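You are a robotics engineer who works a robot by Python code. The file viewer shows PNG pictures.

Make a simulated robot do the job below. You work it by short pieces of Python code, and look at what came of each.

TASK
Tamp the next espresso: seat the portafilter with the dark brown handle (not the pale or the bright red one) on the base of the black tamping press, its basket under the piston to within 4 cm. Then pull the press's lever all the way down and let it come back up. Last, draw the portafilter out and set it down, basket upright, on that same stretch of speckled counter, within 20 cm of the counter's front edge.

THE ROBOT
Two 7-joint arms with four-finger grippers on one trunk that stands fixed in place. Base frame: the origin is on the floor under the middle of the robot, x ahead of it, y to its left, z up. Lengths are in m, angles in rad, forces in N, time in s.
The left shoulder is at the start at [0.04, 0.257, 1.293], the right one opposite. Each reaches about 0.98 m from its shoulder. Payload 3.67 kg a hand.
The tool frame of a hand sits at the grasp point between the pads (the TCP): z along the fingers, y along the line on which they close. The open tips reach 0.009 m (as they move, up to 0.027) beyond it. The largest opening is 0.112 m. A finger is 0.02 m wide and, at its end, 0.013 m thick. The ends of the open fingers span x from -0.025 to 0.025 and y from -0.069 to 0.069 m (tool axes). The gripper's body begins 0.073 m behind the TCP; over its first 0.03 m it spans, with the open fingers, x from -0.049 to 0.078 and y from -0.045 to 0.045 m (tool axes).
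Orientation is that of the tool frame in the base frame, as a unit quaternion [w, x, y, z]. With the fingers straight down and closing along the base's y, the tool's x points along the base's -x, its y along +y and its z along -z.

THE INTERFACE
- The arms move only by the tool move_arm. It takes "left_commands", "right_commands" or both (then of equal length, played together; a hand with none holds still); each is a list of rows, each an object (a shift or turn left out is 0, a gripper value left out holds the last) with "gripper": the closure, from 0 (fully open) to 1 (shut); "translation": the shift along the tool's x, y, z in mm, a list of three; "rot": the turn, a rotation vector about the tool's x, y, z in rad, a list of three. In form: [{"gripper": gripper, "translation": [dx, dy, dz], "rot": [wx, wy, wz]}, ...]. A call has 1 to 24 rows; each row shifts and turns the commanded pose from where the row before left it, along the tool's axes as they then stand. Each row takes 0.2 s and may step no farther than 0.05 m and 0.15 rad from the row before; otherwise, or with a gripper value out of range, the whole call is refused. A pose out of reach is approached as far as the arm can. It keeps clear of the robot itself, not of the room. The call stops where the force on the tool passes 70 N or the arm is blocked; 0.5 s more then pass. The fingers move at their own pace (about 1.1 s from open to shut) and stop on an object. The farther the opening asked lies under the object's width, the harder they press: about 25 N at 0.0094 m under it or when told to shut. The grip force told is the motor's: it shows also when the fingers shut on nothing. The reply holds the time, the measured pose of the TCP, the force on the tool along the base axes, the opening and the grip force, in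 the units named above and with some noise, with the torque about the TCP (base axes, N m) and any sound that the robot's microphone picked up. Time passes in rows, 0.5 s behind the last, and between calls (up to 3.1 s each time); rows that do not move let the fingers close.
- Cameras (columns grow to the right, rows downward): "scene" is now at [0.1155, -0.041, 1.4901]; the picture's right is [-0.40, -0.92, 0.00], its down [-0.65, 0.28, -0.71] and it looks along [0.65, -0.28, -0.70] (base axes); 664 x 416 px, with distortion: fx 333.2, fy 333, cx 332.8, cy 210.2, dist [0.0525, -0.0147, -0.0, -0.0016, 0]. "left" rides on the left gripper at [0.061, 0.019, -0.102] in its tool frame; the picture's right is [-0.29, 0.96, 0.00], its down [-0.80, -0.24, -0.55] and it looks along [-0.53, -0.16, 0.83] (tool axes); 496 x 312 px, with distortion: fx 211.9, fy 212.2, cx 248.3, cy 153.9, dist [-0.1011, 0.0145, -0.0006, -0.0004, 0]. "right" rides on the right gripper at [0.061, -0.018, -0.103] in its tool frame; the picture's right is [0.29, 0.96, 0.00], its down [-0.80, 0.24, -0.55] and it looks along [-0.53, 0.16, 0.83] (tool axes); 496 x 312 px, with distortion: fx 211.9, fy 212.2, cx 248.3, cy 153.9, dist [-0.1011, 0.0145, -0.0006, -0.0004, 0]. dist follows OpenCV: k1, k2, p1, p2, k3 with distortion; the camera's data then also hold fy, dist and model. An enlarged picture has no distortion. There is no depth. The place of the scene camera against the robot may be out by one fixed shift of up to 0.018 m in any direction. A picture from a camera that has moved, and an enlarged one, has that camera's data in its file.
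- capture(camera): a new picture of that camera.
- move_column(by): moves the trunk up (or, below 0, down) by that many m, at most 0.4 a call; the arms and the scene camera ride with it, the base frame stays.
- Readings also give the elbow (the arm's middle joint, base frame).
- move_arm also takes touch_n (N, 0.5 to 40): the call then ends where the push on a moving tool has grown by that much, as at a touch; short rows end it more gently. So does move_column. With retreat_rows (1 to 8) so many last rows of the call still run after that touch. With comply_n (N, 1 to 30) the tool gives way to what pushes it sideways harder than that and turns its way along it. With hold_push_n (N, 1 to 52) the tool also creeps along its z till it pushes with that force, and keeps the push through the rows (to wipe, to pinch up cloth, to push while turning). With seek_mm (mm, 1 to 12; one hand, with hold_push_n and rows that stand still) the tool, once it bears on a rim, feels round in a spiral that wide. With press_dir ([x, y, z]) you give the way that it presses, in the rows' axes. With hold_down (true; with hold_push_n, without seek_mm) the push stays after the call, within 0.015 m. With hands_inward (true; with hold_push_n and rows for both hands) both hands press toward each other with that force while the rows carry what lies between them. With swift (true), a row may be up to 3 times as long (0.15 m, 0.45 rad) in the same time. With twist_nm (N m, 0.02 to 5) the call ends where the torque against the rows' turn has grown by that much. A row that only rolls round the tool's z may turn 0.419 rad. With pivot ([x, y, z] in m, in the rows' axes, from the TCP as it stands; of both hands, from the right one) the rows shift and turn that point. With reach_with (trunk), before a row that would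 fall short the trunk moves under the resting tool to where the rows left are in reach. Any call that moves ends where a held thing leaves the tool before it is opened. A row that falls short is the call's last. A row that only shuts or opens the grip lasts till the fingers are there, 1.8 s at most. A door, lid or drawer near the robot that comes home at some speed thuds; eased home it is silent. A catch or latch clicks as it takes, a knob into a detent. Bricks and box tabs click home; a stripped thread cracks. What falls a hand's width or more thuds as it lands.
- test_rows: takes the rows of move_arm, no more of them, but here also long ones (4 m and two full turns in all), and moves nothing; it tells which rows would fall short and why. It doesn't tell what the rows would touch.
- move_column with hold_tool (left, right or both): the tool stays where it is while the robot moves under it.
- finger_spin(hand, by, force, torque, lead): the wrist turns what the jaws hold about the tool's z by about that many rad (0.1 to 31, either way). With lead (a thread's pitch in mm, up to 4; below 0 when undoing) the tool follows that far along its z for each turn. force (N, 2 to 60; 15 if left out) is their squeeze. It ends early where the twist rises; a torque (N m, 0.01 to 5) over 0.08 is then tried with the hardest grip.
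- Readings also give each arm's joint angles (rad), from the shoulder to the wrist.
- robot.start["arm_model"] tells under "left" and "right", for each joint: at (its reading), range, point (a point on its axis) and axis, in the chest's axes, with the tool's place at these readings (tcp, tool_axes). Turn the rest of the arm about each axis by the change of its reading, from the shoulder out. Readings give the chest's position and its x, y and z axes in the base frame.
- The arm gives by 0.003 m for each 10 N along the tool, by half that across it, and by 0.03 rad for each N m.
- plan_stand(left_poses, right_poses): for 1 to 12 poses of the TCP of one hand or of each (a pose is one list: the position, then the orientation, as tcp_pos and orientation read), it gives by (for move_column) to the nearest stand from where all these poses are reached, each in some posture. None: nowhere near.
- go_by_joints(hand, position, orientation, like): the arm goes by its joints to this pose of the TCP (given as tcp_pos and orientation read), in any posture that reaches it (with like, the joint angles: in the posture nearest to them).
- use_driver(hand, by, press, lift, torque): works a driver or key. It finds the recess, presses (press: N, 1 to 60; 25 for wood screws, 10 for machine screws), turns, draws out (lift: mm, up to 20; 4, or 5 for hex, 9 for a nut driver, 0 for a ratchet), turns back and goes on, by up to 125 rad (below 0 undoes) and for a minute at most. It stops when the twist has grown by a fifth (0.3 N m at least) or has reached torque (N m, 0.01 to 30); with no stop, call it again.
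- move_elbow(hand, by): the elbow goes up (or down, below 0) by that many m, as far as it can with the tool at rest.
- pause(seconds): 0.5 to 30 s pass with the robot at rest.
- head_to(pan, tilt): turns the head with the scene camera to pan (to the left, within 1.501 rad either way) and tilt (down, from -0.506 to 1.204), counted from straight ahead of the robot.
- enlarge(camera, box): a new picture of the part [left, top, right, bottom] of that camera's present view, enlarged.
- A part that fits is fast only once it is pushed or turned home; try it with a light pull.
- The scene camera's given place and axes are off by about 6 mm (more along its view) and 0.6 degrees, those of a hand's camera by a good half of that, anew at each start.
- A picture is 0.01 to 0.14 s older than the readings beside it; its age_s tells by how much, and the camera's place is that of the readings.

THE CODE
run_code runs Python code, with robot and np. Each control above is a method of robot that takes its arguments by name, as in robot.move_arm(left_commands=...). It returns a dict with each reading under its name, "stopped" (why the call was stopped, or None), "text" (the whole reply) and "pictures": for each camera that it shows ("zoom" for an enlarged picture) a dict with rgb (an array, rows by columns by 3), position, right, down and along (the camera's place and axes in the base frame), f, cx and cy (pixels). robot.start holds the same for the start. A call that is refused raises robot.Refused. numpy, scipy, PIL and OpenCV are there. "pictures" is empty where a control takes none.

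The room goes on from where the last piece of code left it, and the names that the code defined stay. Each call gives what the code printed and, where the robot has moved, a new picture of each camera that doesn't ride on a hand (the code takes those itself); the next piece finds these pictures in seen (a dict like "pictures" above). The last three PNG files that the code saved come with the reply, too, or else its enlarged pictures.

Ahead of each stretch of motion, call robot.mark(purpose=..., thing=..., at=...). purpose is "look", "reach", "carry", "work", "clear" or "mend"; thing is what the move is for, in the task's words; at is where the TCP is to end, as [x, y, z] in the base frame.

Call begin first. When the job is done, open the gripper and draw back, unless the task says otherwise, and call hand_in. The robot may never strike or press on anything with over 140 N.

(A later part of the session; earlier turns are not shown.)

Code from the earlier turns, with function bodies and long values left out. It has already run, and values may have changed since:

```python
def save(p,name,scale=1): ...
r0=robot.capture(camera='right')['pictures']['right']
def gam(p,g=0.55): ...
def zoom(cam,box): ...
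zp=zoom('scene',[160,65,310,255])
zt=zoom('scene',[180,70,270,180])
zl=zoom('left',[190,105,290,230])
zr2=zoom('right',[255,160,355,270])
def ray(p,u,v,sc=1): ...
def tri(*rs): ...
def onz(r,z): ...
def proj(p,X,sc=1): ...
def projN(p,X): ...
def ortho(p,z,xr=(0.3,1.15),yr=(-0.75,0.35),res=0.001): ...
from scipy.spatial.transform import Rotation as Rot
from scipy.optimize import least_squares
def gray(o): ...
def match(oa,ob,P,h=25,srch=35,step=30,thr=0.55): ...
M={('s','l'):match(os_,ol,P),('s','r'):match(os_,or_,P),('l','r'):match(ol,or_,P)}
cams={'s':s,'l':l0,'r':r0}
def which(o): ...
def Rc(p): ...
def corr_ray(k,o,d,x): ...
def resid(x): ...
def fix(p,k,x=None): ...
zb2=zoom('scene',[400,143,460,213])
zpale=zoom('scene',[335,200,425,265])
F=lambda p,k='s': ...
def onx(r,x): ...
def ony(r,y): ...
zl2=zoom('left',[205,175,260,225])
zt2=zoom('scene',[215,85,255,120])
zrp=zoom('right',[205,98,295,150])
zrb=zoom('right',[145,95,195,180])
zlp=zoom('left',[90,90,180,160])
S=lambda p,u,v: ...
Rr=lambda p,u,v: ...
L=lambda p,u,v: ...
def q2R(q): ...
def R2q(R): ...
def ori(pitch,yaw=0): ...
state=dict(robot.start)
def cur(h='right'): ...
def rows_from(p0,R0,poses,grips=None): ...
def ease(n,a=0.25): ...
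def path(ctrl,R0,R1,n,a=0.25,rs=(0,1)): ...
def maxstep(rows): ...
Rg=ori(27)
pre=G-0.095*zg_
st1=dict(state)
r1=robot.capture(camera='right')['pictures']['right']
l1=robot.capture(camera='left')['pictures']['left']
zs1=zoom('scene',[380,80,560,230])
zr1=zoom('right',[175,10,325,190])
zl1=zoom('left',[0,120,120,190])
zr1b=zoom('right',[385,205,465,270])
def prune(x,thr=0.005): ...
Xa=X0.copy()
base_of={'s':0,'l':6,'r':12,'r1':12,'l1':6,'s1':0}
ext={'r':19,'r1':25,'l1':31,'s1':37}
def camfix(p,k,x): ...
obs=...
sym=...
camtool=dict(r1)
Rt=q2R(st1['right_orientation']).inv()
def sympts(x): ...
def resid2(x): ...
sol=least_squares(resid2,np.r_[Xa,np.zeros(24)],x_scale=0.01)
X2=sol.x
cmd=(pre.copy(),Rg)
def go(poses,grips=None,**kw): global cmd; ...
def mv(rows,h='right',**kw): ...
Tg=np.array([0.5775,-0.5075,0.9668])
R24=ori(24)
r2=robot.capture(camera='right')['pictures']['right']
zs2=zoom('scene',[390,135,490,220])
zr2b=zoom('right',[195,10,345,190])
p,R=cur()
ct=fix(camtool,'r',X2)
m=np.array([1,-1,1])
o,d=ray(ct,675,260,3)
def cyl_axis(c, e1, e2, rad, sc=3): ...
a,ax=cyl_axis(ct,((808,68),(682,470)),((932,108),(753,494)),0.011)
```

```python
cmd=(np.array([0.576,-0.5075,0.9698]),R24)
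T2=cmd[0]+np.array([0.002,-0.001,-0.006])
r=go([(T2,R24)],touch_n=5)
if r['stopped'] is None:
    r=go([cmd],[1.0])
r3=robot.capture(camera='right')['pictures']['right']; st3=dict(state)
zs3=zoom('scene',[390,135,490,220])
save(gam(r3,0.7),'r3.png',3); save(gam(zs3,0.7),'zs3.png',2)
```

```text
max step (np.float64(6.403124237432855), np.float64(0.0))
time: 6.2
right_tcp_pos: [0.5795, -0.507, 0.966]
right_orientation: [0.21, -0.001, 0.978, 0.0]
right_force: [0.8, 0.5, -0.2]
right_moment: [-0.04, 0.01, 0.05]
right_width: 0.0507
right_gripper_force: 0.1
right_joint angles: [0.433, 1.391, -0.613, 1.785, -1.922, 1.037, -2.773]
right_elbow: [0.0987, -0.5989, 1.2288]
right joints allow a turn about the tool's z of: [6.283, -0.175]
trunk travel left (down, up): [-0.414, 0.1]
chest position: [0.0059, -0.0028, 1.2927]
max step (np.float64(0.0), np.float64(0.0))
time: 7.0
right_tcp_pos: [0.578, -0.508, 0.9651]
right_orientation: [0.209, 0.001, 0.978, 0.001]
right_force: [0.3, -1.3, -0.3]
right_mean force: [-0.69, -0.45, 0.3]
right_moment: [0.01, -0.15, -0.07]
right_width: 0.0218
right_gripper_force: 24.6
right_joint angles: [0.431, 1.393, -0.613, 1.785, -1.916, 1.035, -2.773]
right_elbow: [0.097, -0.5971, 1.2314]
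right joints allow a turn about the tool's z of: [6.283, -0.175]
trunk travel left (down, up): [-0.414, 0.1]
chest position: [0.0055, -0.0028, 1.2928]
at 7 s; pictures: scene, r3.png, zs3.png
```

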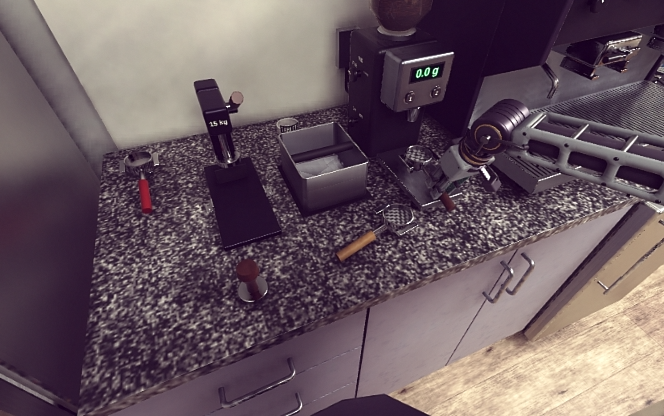

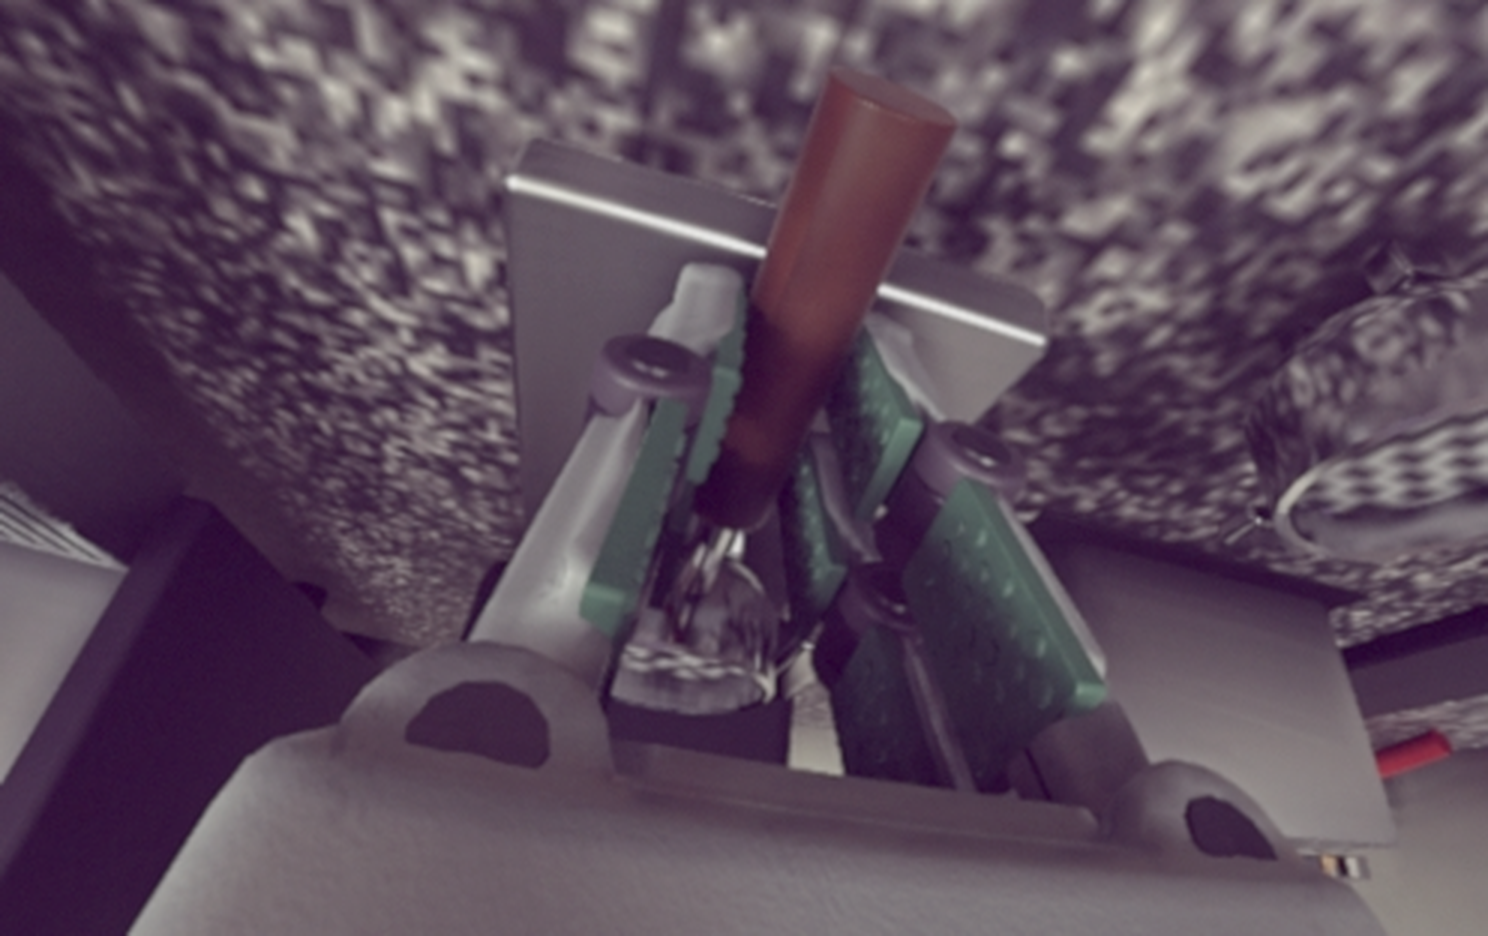

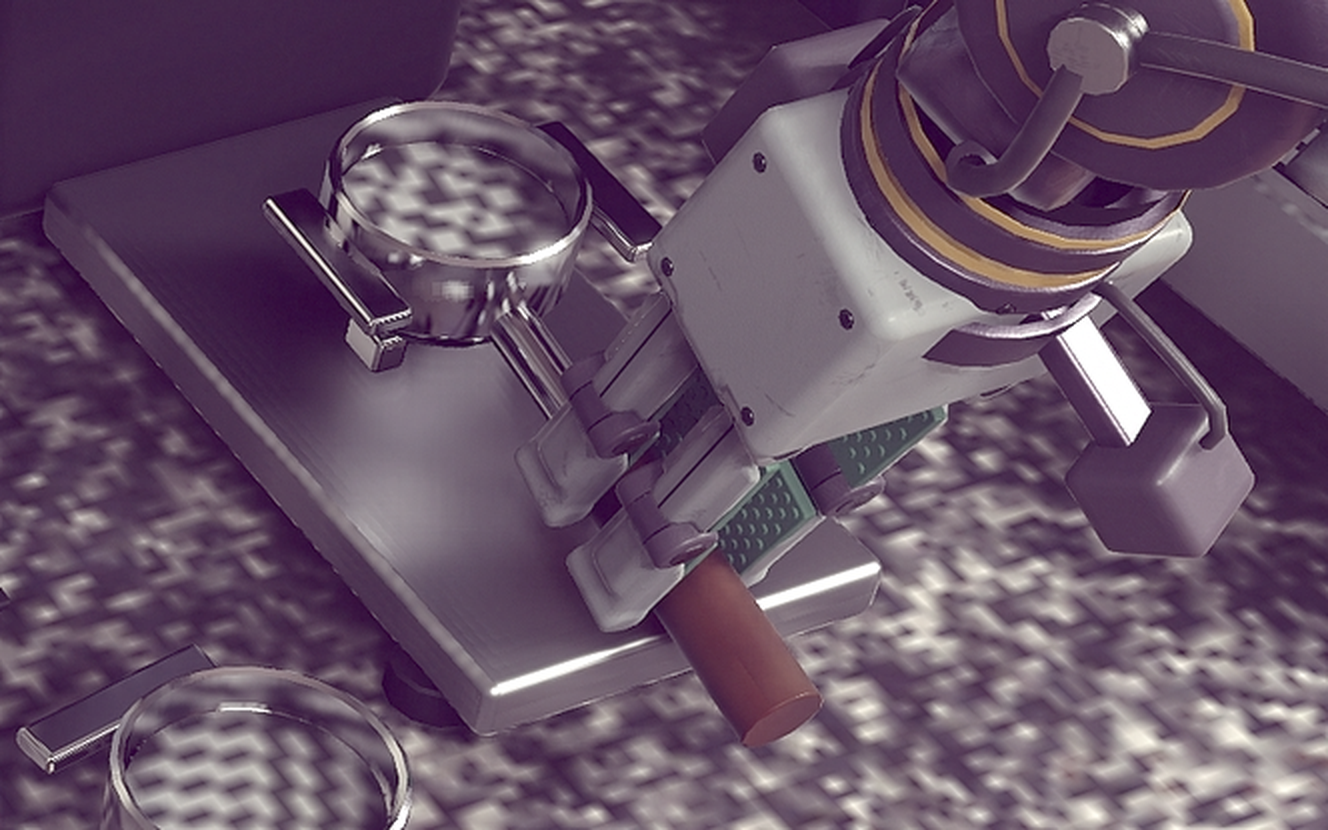

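```python
R21=ori(21)
A=np.array([0.562,-0.497,1.03]); B=np.array([0.628,-0.060,0.973])
p1=path([cmd[0],cmd[0]+[-0.003,0,0.035],A],cmd[1],R21,5,a=0.4,rs=(0.3,1))
p2=path([A,[0.545,-0.45,1.085],[0.545,-0.30,1.09],[0.56,-0.10,1.10],[0.60,-0.06,1.03],B],R21,R21,18,a=0.2)
rows=rows_from(cmd[0],cmd[1],p1+p2+[(np.array([0.708,-0.06,0.956]),R21)]); print(maxstep(rows))
for p,_ in p2: print(p)
t=robot.test_rows(right_commands=rows)['text']; print(t)
if t.startswith('every row'):
    robot.mark(purpose='carry',thing='portafilter with the dark brown handle, to the base of the tamping press',at=[0.708,-0.06,0.956])
    r=go(p1)
    r4=robot.capture(camera='right')['pictures']['right']; st4=dict(state)
    zs4=zoom('scene',[390,115,500,215])
    save(gam(r4,0.7),'r4.png',3); save(gam(zs4,0.7),'zs4.png',2)
```

```text
(np.float64(81.78630692236935), np.float64(0.024933275028490413))
[ 0.5608 -0.4936  1.0338]
[ 0.5576 -0.4827  1.0444]
[ 0.553  -0.462   1.0594]
[ 0.5488 -0.4291  1.0742]
[ 0.5467 -0.3928  1.0831]
[ 0.5463 -0.3556  1.0876]
[ 0.547  -0.3182  1.0898]
[ 0.5484 -0.2808  1.0914]
[ 0.5505 -0.2434  1.0926]
[ 0.5535 -0.2061  1.0927]
[ 0.558  -0.169   1.0905]
[ 0.565  -0.1328  1.0839]
[ 0.5758 -0.1003  1.0692]
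[ 0.5907 -0.0767  1.0445]
[ 0.607  -0.0645  1.0145]
[ 0.6187 -0.0608  0.9916]
[ 0.6257 -0.06    0.9777]
[ 0.628 -0.06   0.973]
every row is in reach
max step (np.float64(23.197539182099863), np.float64(0.024933275028490413))
time: 8.3
right_tcp_pos: [0.5623, -0.4973, 1.0315]
right_orientation: [0.176, 0.001, 0.984, 0.0]
right_force: [-0.2, 0.5, -4.2]
right_moment: [0.0, 0.32, 0.02]
right_width: 0.0218
right_gripper_force: 24.8
right_joint angles: [0.506, 1.447, -0.56, 1.861, -1.82, 1.216, -2.763]
right_elbow: [0.0928, -0.599, 1.2535]
right joints allow a turn about the tool's z of: [6.283, -0.175]
trunk travel left (down, up): [-0.414, 0.1]
chest position: [0.0063, -0.0027, 1.293]
at 8 s; pictures: scene, r4.png, zs4.png
```

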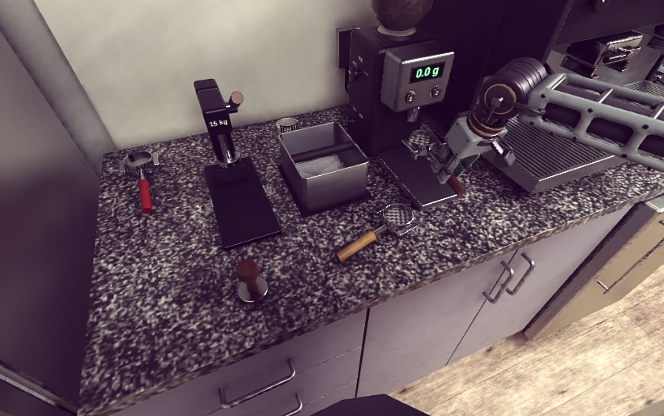

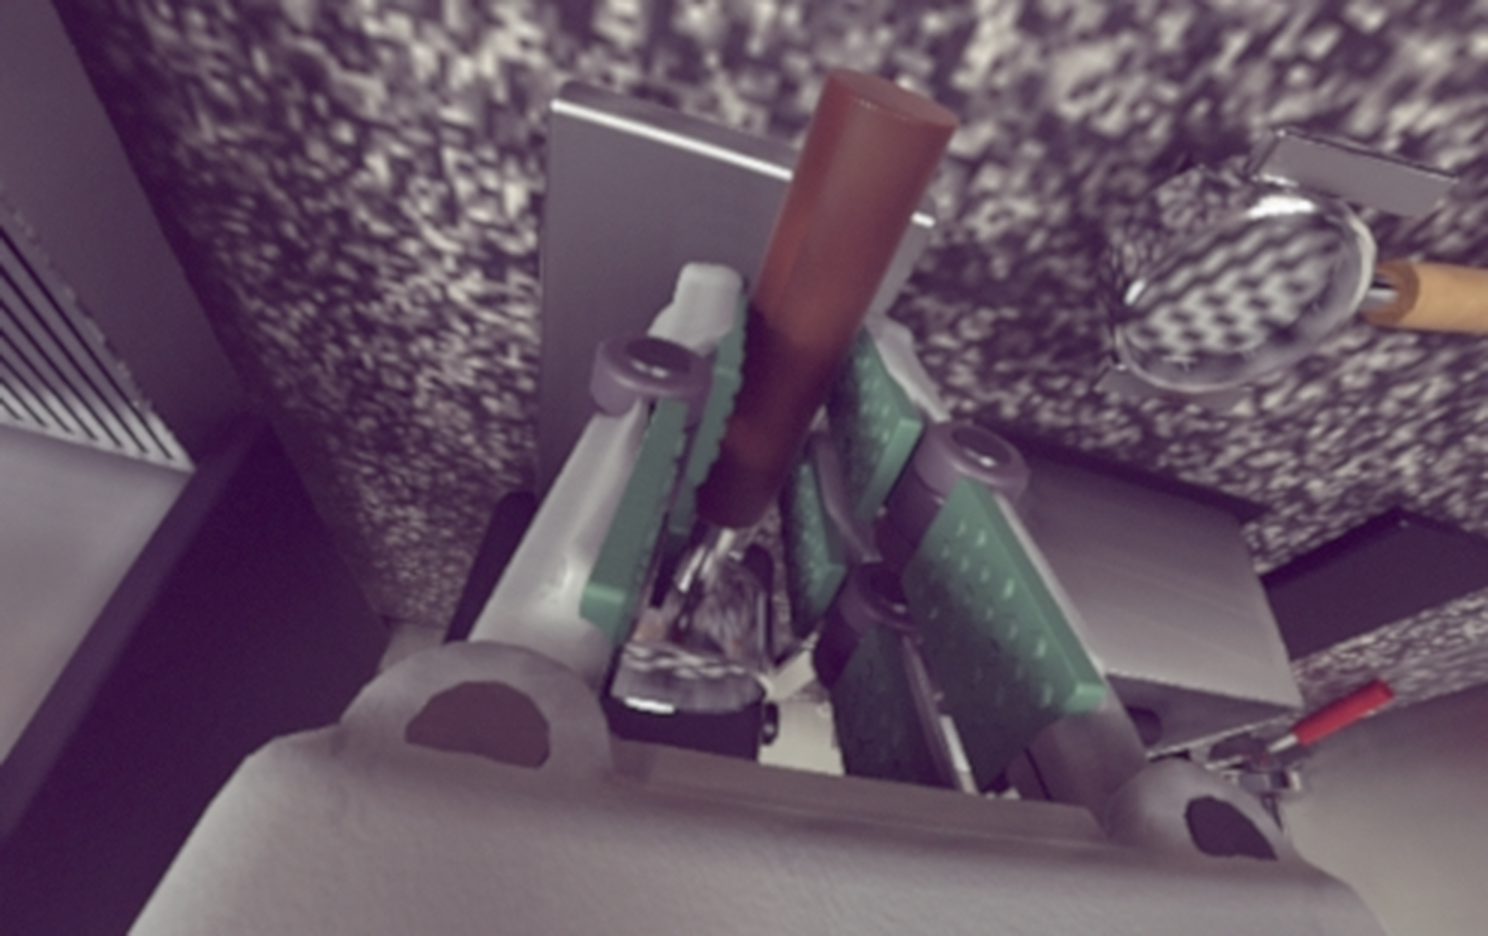

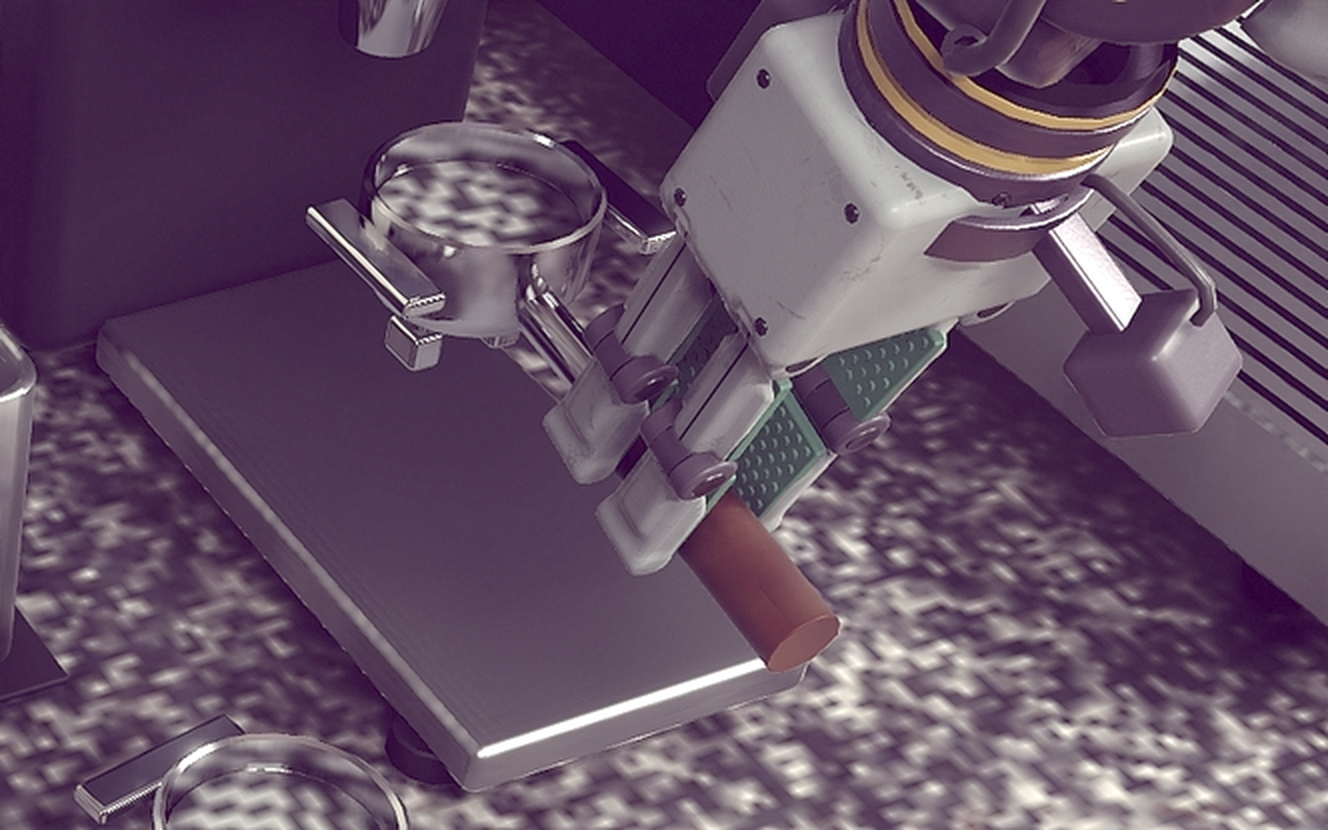

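```python
r=go(p2)
r5=robot.capture(camera='right')['pictures']['right']; st5=dict(state)
zs5=zoom('scene',[170,110,310,250]); zl5=zoom('left',[190,105,290,230])
save(gam(r5,0.6),'r5.png',3); save(gam(zs5,0.6),'zs5.png',2); save(gam(zl5,0.6),'zl5.png',3)
```

```text
max step (np.float64(37.461107831132516), np.float64(0.0))
time: 13.1
right_tcp_pos: [0.6274, -0.0574, 0.9719]
right_orientation: [0.184, -0.002, 0.983, 0.0]
right_force: [0.4, 0.1, -4.7]
right_moment: [-0.02, 0.33, 0.02]
right_width: 0.0218
right_gripper_force: 24.4
right_joint angles: [0.962, 0.454, -1.103, 1.679, -2.421, 1.576, -2.14]
right_elbow: [0.3198, -0.3863, 1.117]
right joints allow a turn about the tool's z of: [5.411, -1.047]
trunk travel left (down, up): [-0.414, 0.1]
chest position: [0.0066, 0.0001, 1.2935]
at 13 s; pictures: scene, r5.png, zs5.png, zl5.png
```

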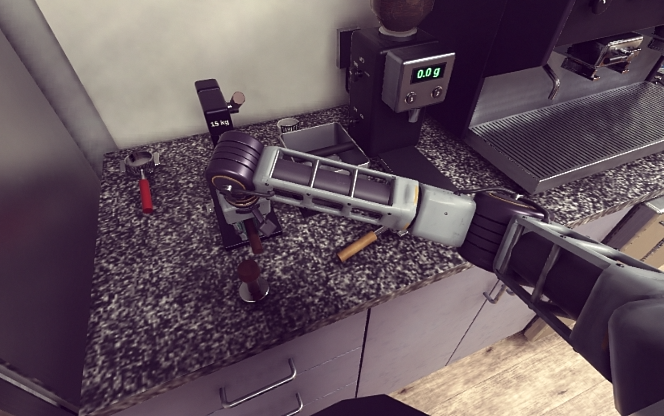

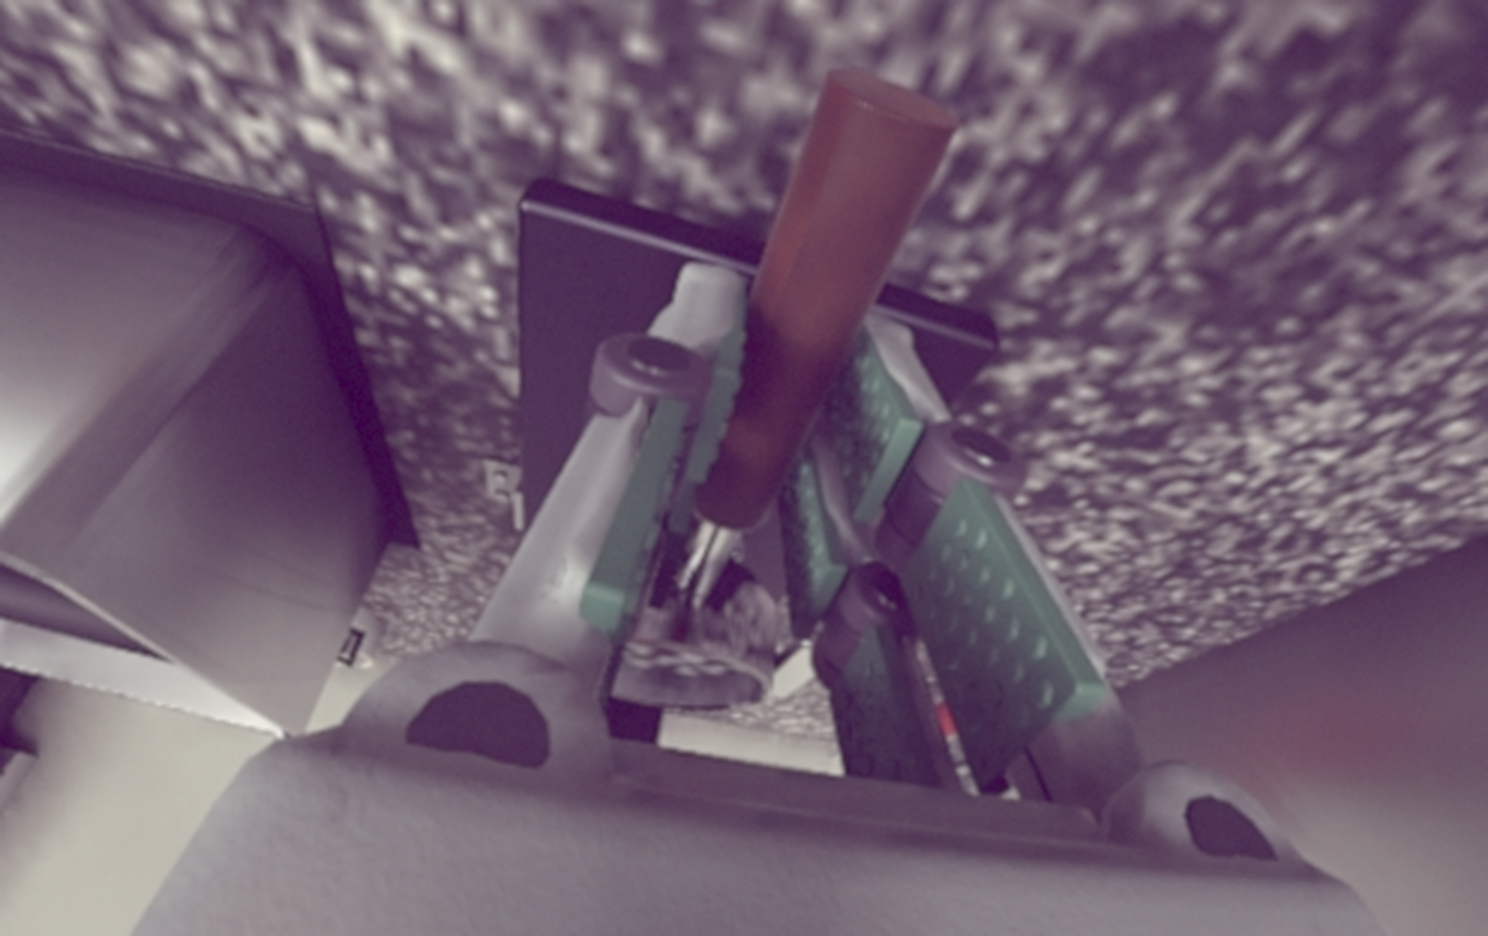

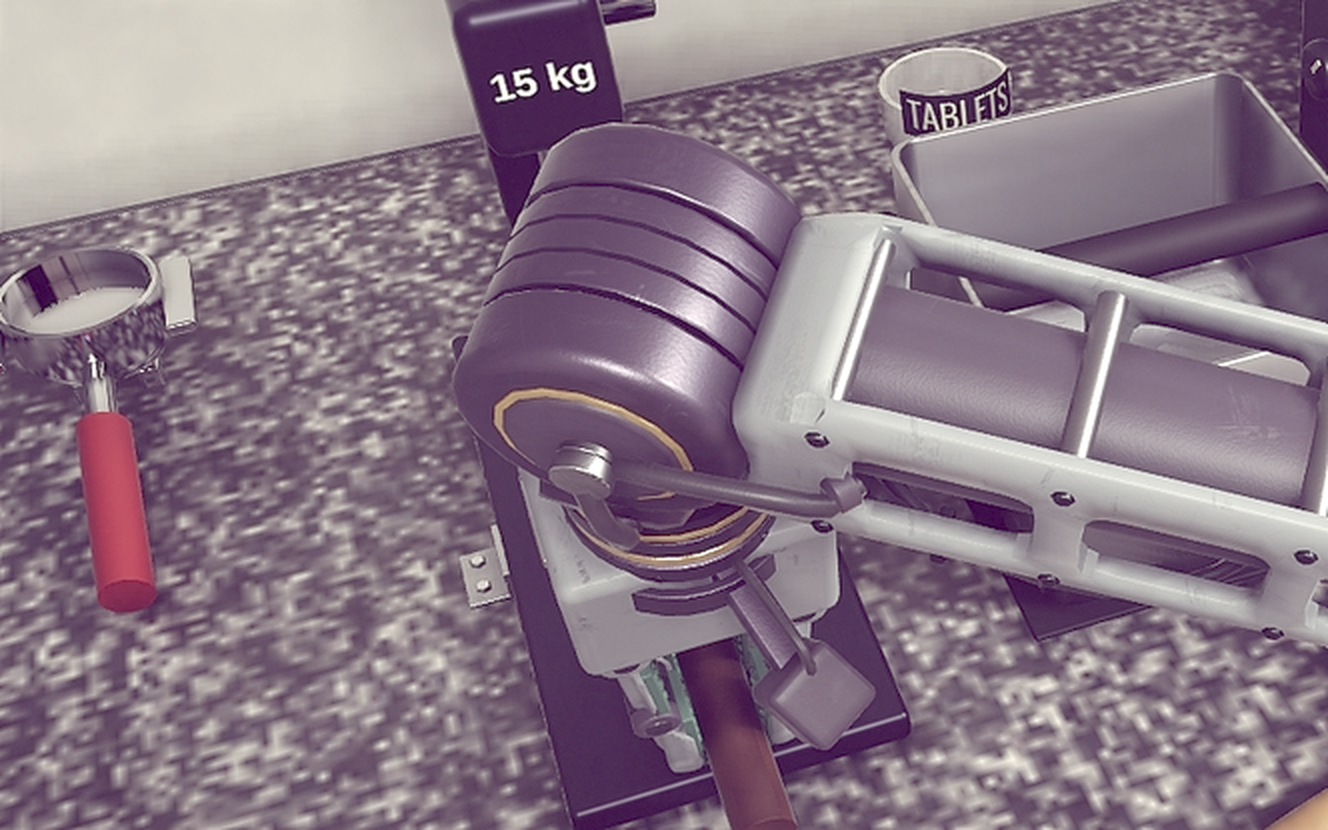

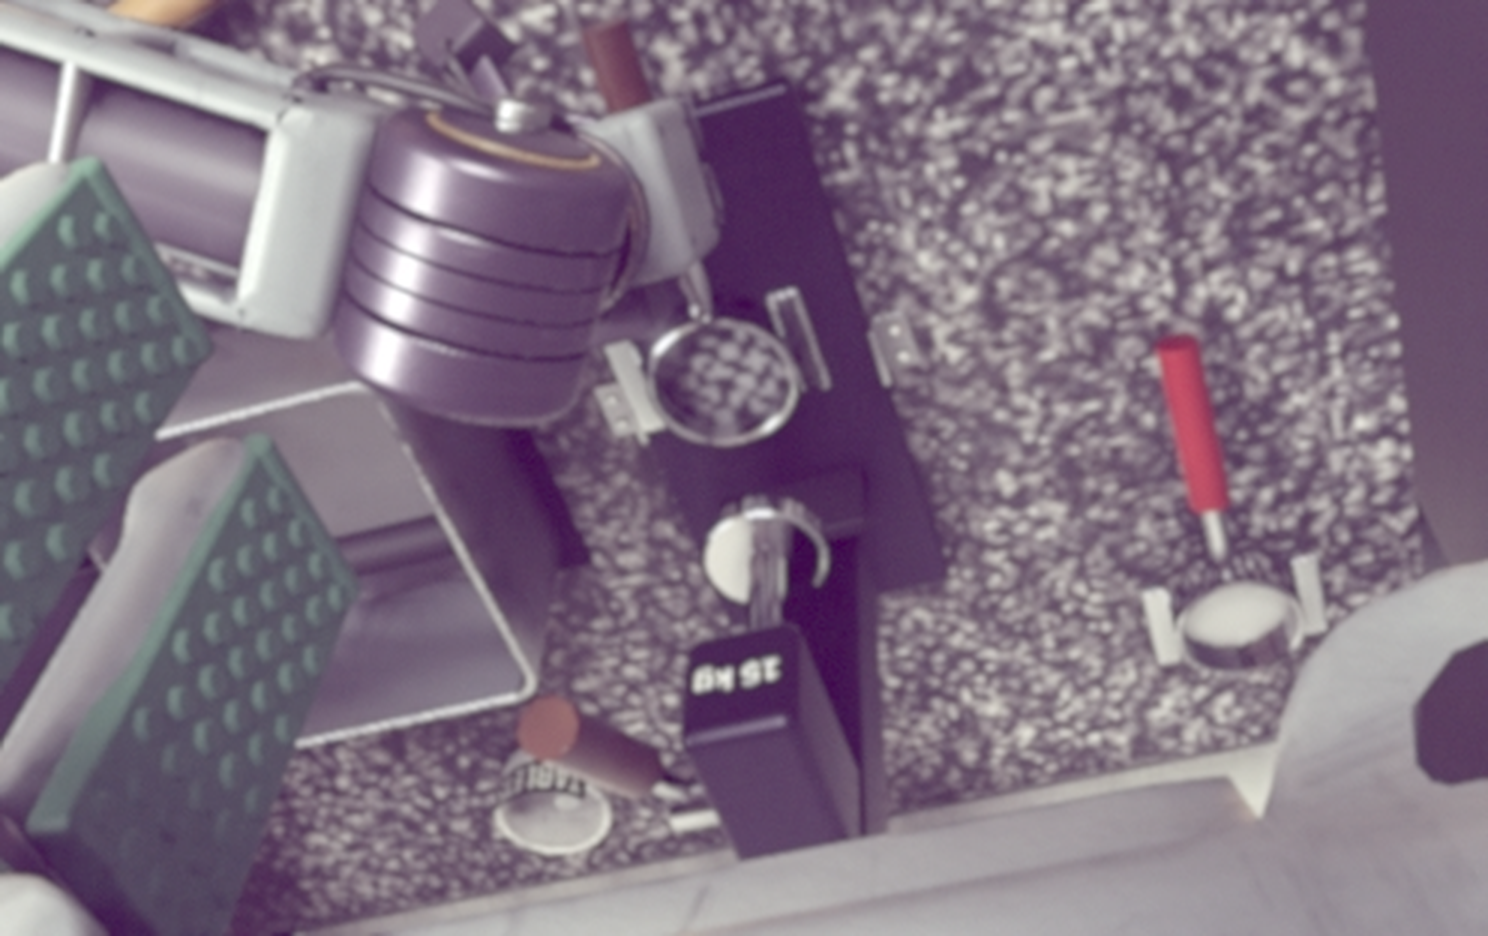

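```python
p,R=cur()
print('rim L',onz(L(zl5,724,381),0.987),'piston L',onz(L(zl5,767,556),1.0187))
print('rim tri',tri(L(zl5,724,381),Rr(r5,680,675)))
print('base FR',tri(Rr(r5,527,206),S(zs5,904,713)),'FL',tri(Rr(r5,993,345),S(zs5,574,815),L(zl5,785,90)))
print('base FR/FL on z',onz(Rr(r5,527,206),0.9125),onz(Rr(r5,993,345),0.9125))
print('ear',tri(L(zl5,796,291),Rr(r5,822,650)))
print('hub',tri(L(zl5,524,107),S(zs5,578,474)), 'wrist centre',p+R.apply([0,0,-0.2215]))
print('stop',onz(L(zl5,859,467),0.915),onz(S(zp,590,519),0.915),onz(S(zp,719,486),0.915),onz(Rr(zr2,511,431),0.915))
print('rim dia',np.linalg.norm(onz(L(zl5,648,381),0.987)-onz(L(zl5,801,381),0.987)),'piston dia',np.linalg.norm(onz(L(zl5,704,556),1.0187)-onz(L(zl5,831,556),1.0187)))
print('piston bottom',onx(S(zt,697,734),0.808-0.028),onx(S(zt,692,700),0.808-0.028))
```

```text
rim L [ 0.7324 -0.0546  0.987 ] piston L [ 0.8111 -0.058   1.0187]
rim tri (array([ 0.7334, -0.054 ,  0.9845]), array([0.0012, 0.0012]))
base FR (array([ 0.6343, -0.124 ,  0.9103]), array([0.0002, 0.0002])) FL (array([0.635 , 0.0027, 0.91  ]), array([0.0016, 0.0009, 0.002 ]))
base FR/FL on z [ 0.6324 -0.1232  0.9125] [0.6316 0.0019 0.9125]
ear (array([ 0.7044, -0.014 ,  0.9759]), array([0.0027, 0.0027]))
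hub (array([ 0.5144, -0.0334,  1.1636]), array([0.0003, 0.0003])) wrist centre [ 0.5473 -0.0576  1.1784]
stop [ 0.8512 -0.0222  0.915 ] [ 0.8465 -0.0226  0.915 ] [ 0.8469 -0.1001  0.915 ] [ 0.8494 -0.0971  0.915 ]
rim dia 0.06914726035201157 piston dia 0.058727081386509145
piston bottom [ 0.78   -0.0582  1.0061] [ 0.78   -0.0594  1.0186]
at 13 s; pictures: none, as the robot has not moved
```

```python
C=cmd[0]+np.array([0.076,-0.003,-0.009])
robot.mark(purpose='carry',thing='portafilter with the dark brown handle, seated on the base under the piston',at=[0.704,-0.061,0.955])
r=go(path([cmd[0],cmd[0]+[0.05,-0.003,-0.002],C],R21,R21,6,a=0.4))
if r['stopped'] is None and abs(r['right_force'][0])<3 and r['right_force'][2]<-2.5:
    r=go([(C-[0,0,0.0015*i],R21) for i in range(1,12)],touch_n=3)
r6=robot.capture(camera='right')['pictures']['right']; st6=dict(state)
zl6=zoom('left',[190,125,290,230])
save(gam(r6,0.6),'r6.png',3); save(gam(zl6,0.6),'zl6.png',3)
```

```text
max step (np.float64(20.9274574034207), np.float64(0.0))
time: 14.6
right_tcp_pos: [0.7052, -0.0609, 0.9656]
right_orientation: [0.183, -0.002, 0.983, 0.0]
right_force: [-0.1, 0.2, -3.7]
right_moment: [-0.04, 0.3, 0.0]
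right_width: 0.0218
right_gripper_force: 24.7
right_joint angles: [1.038, 0.342, -1.093, 1.375, -2.403, 1.475, -2.285]
right_elbow: [0.3404, -0.3452, 1.1312]
right joints allow a turn about the tool's z of: [5.585, -0.873]
trunk travel left (down, up): [-0.414, 0.1]
chest position: [0.0071, 0.0002, 1.2933]
max step (np.float64(1.500000000000057), np.float64(0.0))
time: 16.6
right_tcp_pos: [0.7052, -0.0621, 0.9565]
right_orientation: [0.186, -0.002, 0.983, 0.0]
right_force: [-0.1, 0.8, -3.1]
right_moment: [0.03, 0.18, 0.0]
right_width: 0.0218
right_gripper_force: 24.7
right_joint angles: [1.031, 0.344, -1.101, 1.37, -2.41, 1.456, -2.283]
right_elbow: [0.3388, -0.3482, 1.1292]
right joints allow a turn about the tool's z of: [5.585, -0.873]
trunk travel left (down, up): [-0.414, 0.099]
chest position: [0.0067, 0.0003, 1.2933]
stopped in row 7 (right hand): the force on the tool changed by as much as was asked; the commanded pose now lies on the row's line, as far along as the tool got
at 17 s; pictures: scene, r6.png, zl6.png
```

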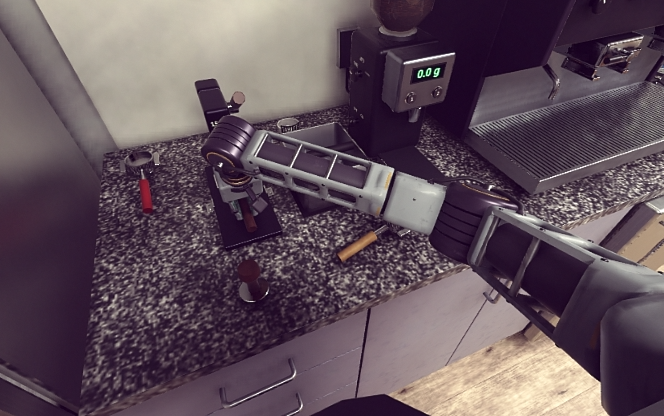

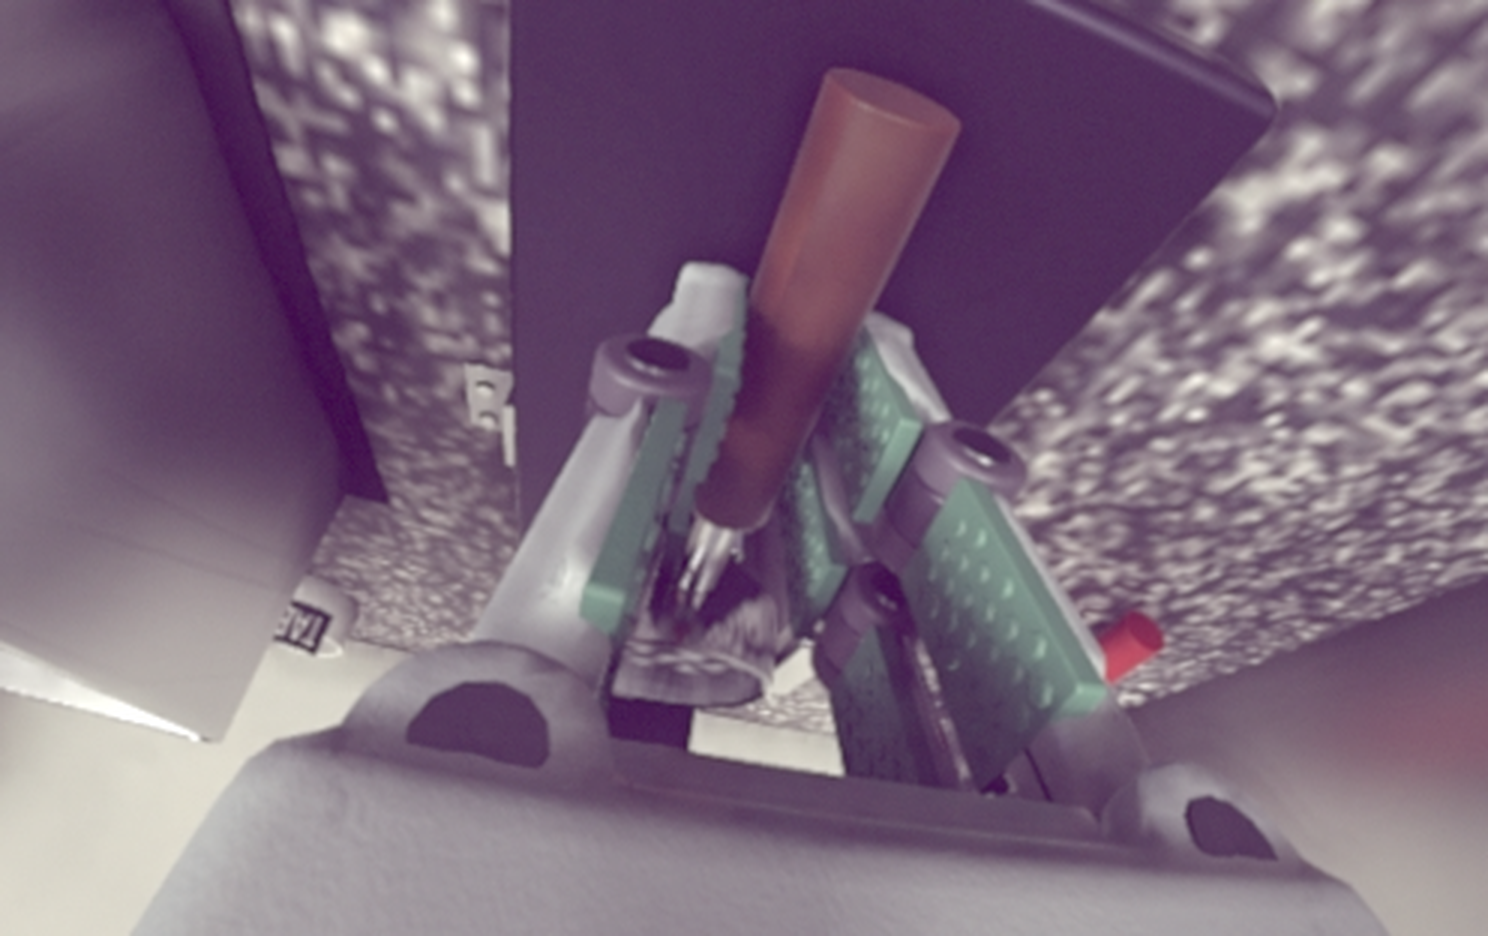

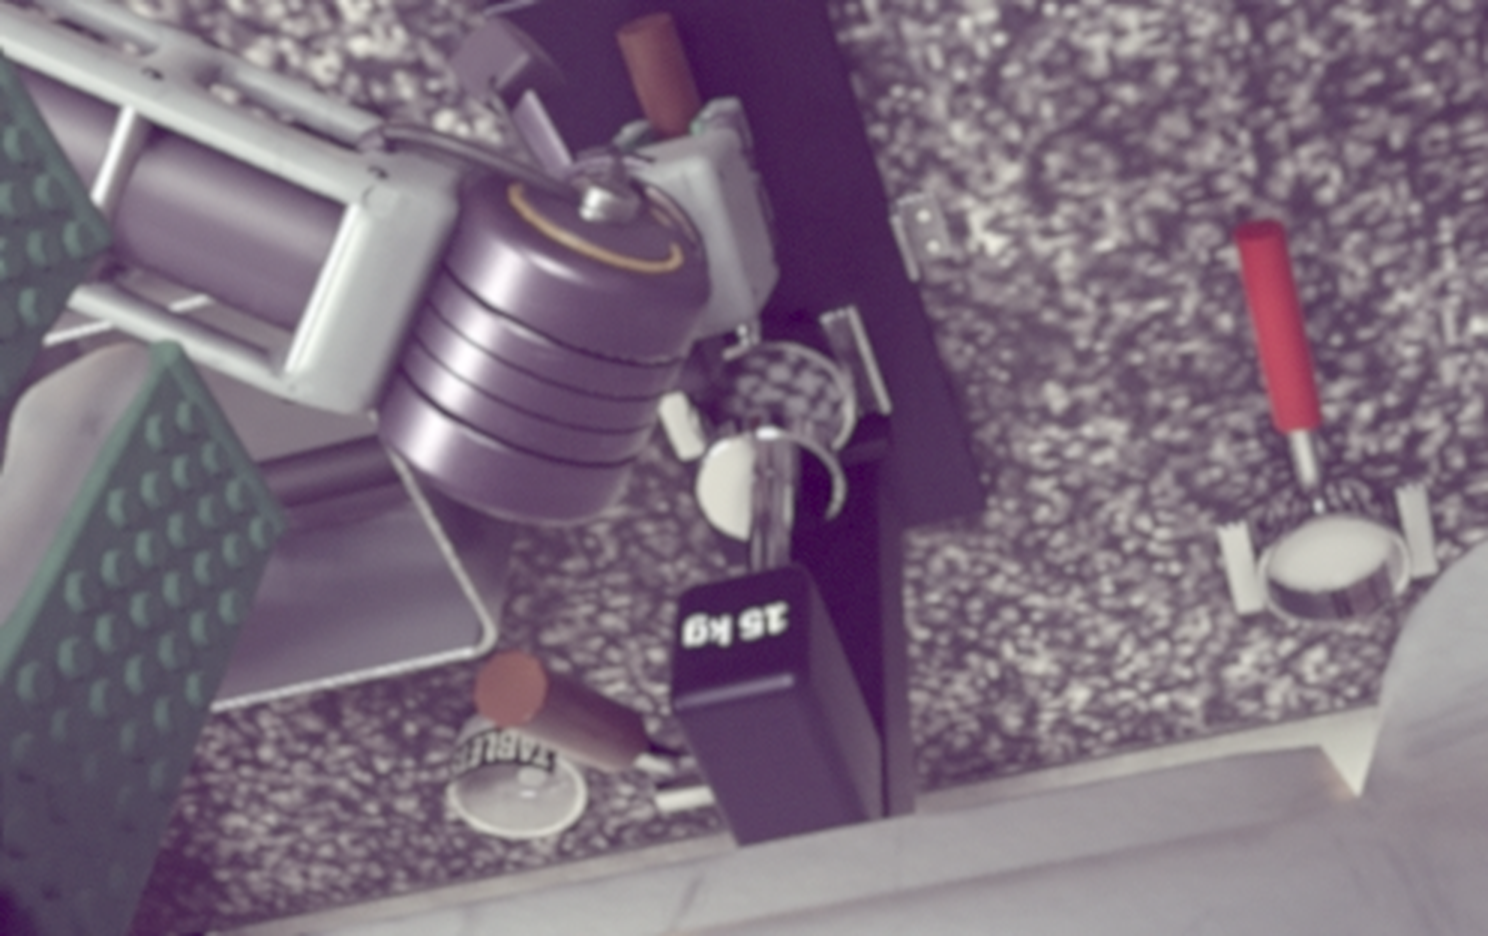

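```python
print('rim',onz(L(zl6,772,410),0.970),'piston',onz(L(zl6,771,486),1.0187))
print('ear L near outer',onz(L(zl6,853,309),0.9625),'prev',onz(L(zl5,796,291),0.978))
def plane_y(r):  # line in the xz plane
    o,d=r; d2=np.array([d[0],0,d[2]]); return np.array([o[0],0,o[2]]),d2/np.linalg.norm(d2)
print('pivot',tri(plane_y(S(zt2,478,531)),plane_y(L(zl2,745,682))))
print('pivot2',tri(plane_y(S(zt2,478,531)),plane_y(L(zl2,700,692))))
tip=ony(L(zl2,410,513),-0.1013); ge=ony(L(zl2,630,620),-0.1013); print(tip,ge,np.degrees(np.arctan2(tip[2]-ge[2],ge[0]-tip[0])))
print('grip end',tri(S(zt2,648,432),L(zl2,630,620)))
d=(ge-tip)/np.linalg.norm(ge-tip); print('pivot3',tri(plane_y((tip,d)),plane_y(L(zl2,745,682))))
print('dia',288/2/zt2['f']*((tip-zt2['position'])@zt2['along']),'axle',310/2/zt2['f']*((np.array([.85,-.1,1.12])-zt2['position'])@zt2['along']))
```

```text
rim [ 0.8129 -0.0592  0.97  ] piston [ 0.8118 -0.0581  1.0187]
ear L near outer [ 0.7784 -0.0147  0.9625] prev [ 0.7013 -0.0113  0.978 ]
pivot (array([0.8494, 0.    , 1.1145]), array([0., 0.]))
pivot2 (array([0.8499, 0.    , 1.1142]), array([0., 0.]))
[ 0.714  -0.1013  1.1977] [ 0.7896 -0.1013  1.1524] 30.932441816810154
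grip end (array([ 0.7912, -0.1016,  1.1504]), array([0.0006, 0.0006]))
pivot3 (array([0.843 , 0.    , 1.1204]), array([0., 0.]))
dia 0.022142699746282645 axle 0.02939334091137207
at 17 s; pictures: none, as the robot has not moved
```

```python
cmd=(np.array([0.7052,-0.0618,0.9565]),R21); seat=cmd[0].copy()
piv=np.array([0.849,-0.1015,1.116]); rc=0.135
def lever_pose(phi,off=0.0):
    th=30+(31.3-phi)*0.25; a=np.radians(phi); R=ori(th)
    Cc=piv+rc*np.array([-np.cos(a),0,np.sin(a)])+(0.011+off)*np.array([np.sin(a),0,np.cos(a)])
    return Cc-R.apply([0.024,0,0.0245]),R
PL,RL=lever_pose(31.3,0.016); print(PL)
U=seat-0.035*R21.apply([0,0,1])
pa=path([seat,seat-0.08*R21.apply([0,0,1]),[0.635,-0.08,1.15],[0.645,-0.1015,1.275],[0.72,-0.1015,1.28],PL],R21,RL,15,a=0.25,rs=(0.1,0.9))
for p,_ in pa: print(p)
t=robot.test_rows(right_commands=rows_from(cmd[0],cmd[1],pa+[lever_pose(f) for f in (31,15,0,-15,-30,-45)]))['text']; print(t)
robot.mark(purpose='clear',thing='portafilter with the dark brown handle, seated under the piston',at=[float(v) for v in seat])
r=go([(seat-[0,0,0.001],R21)]*3,[0.7,0.55,0.55])
r7=robot.capture(camera='right')['pictures']['right']; st7=dict(state)
zl7=zoom('left',[190,125,290,230])
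save(gam(r7,0.6),'r7.png',3); save(gam(zl7,0.6),'zl7.png',3)
```

```text
[ 0.7562 -0.1015  1.2424]
[ 0.7034 -0.0618  0.9612]
[ 0.6981 -0.062   0.9752]
[ 0.6893 -0.0628  0.9986]
[ 0.6775 -0.0649  1.0315]
[ 0.6657 -0.0684  1.067 ]
[ 0.6554 -0.0731  1.1027]
[ 0.6474 -0.0787  1.139 ]
[ 0.6429 -0.0847  1.1757]
[ 0.6441 -0.0908  1.2127]
[ 0.656  -0.0966  1.2475]
[ 0.685  -0.1003  1.2696]
[ 0.7194 -0.1014  1.2677]
[ 0.7413 -0.1015  1.2557]
[ 0.7527 -0.1015  1.246 ]
[ 0.7562 -0.1015  1.2424]
every row is in reach
max step (np.float64(1.000000000000001), np.float64(0.0))
time: 17.7
right_tcp_pos: [0.7052, -0.0616, 0.9552]
right_orientation: [0.185, 0.002, 0.983, -0.001]
right_force: [-0.3, 0.2, 0.3]
right_mean force: [0.47, -0.19, 0.3]
right_moment: [-0.02, 0.0, 0.05]
right_width: 0.0504
right_gripper_force: 0.0
right_joint angles: [1.03, 0.342, -1.101, 1.365, -2.412, 1.456, -2.276]
right_elbow: [0.3401, -0.3471, 1.13]
right joints allow a turn about the tool's z of: [5.585, -0.873]
trunk travel left (down, up): [-0.414, 0.099]
chest position: [0.0063, 0.0003, 1.2933]
at 18 s; pictures: scene, r7.png, zl7.png
```

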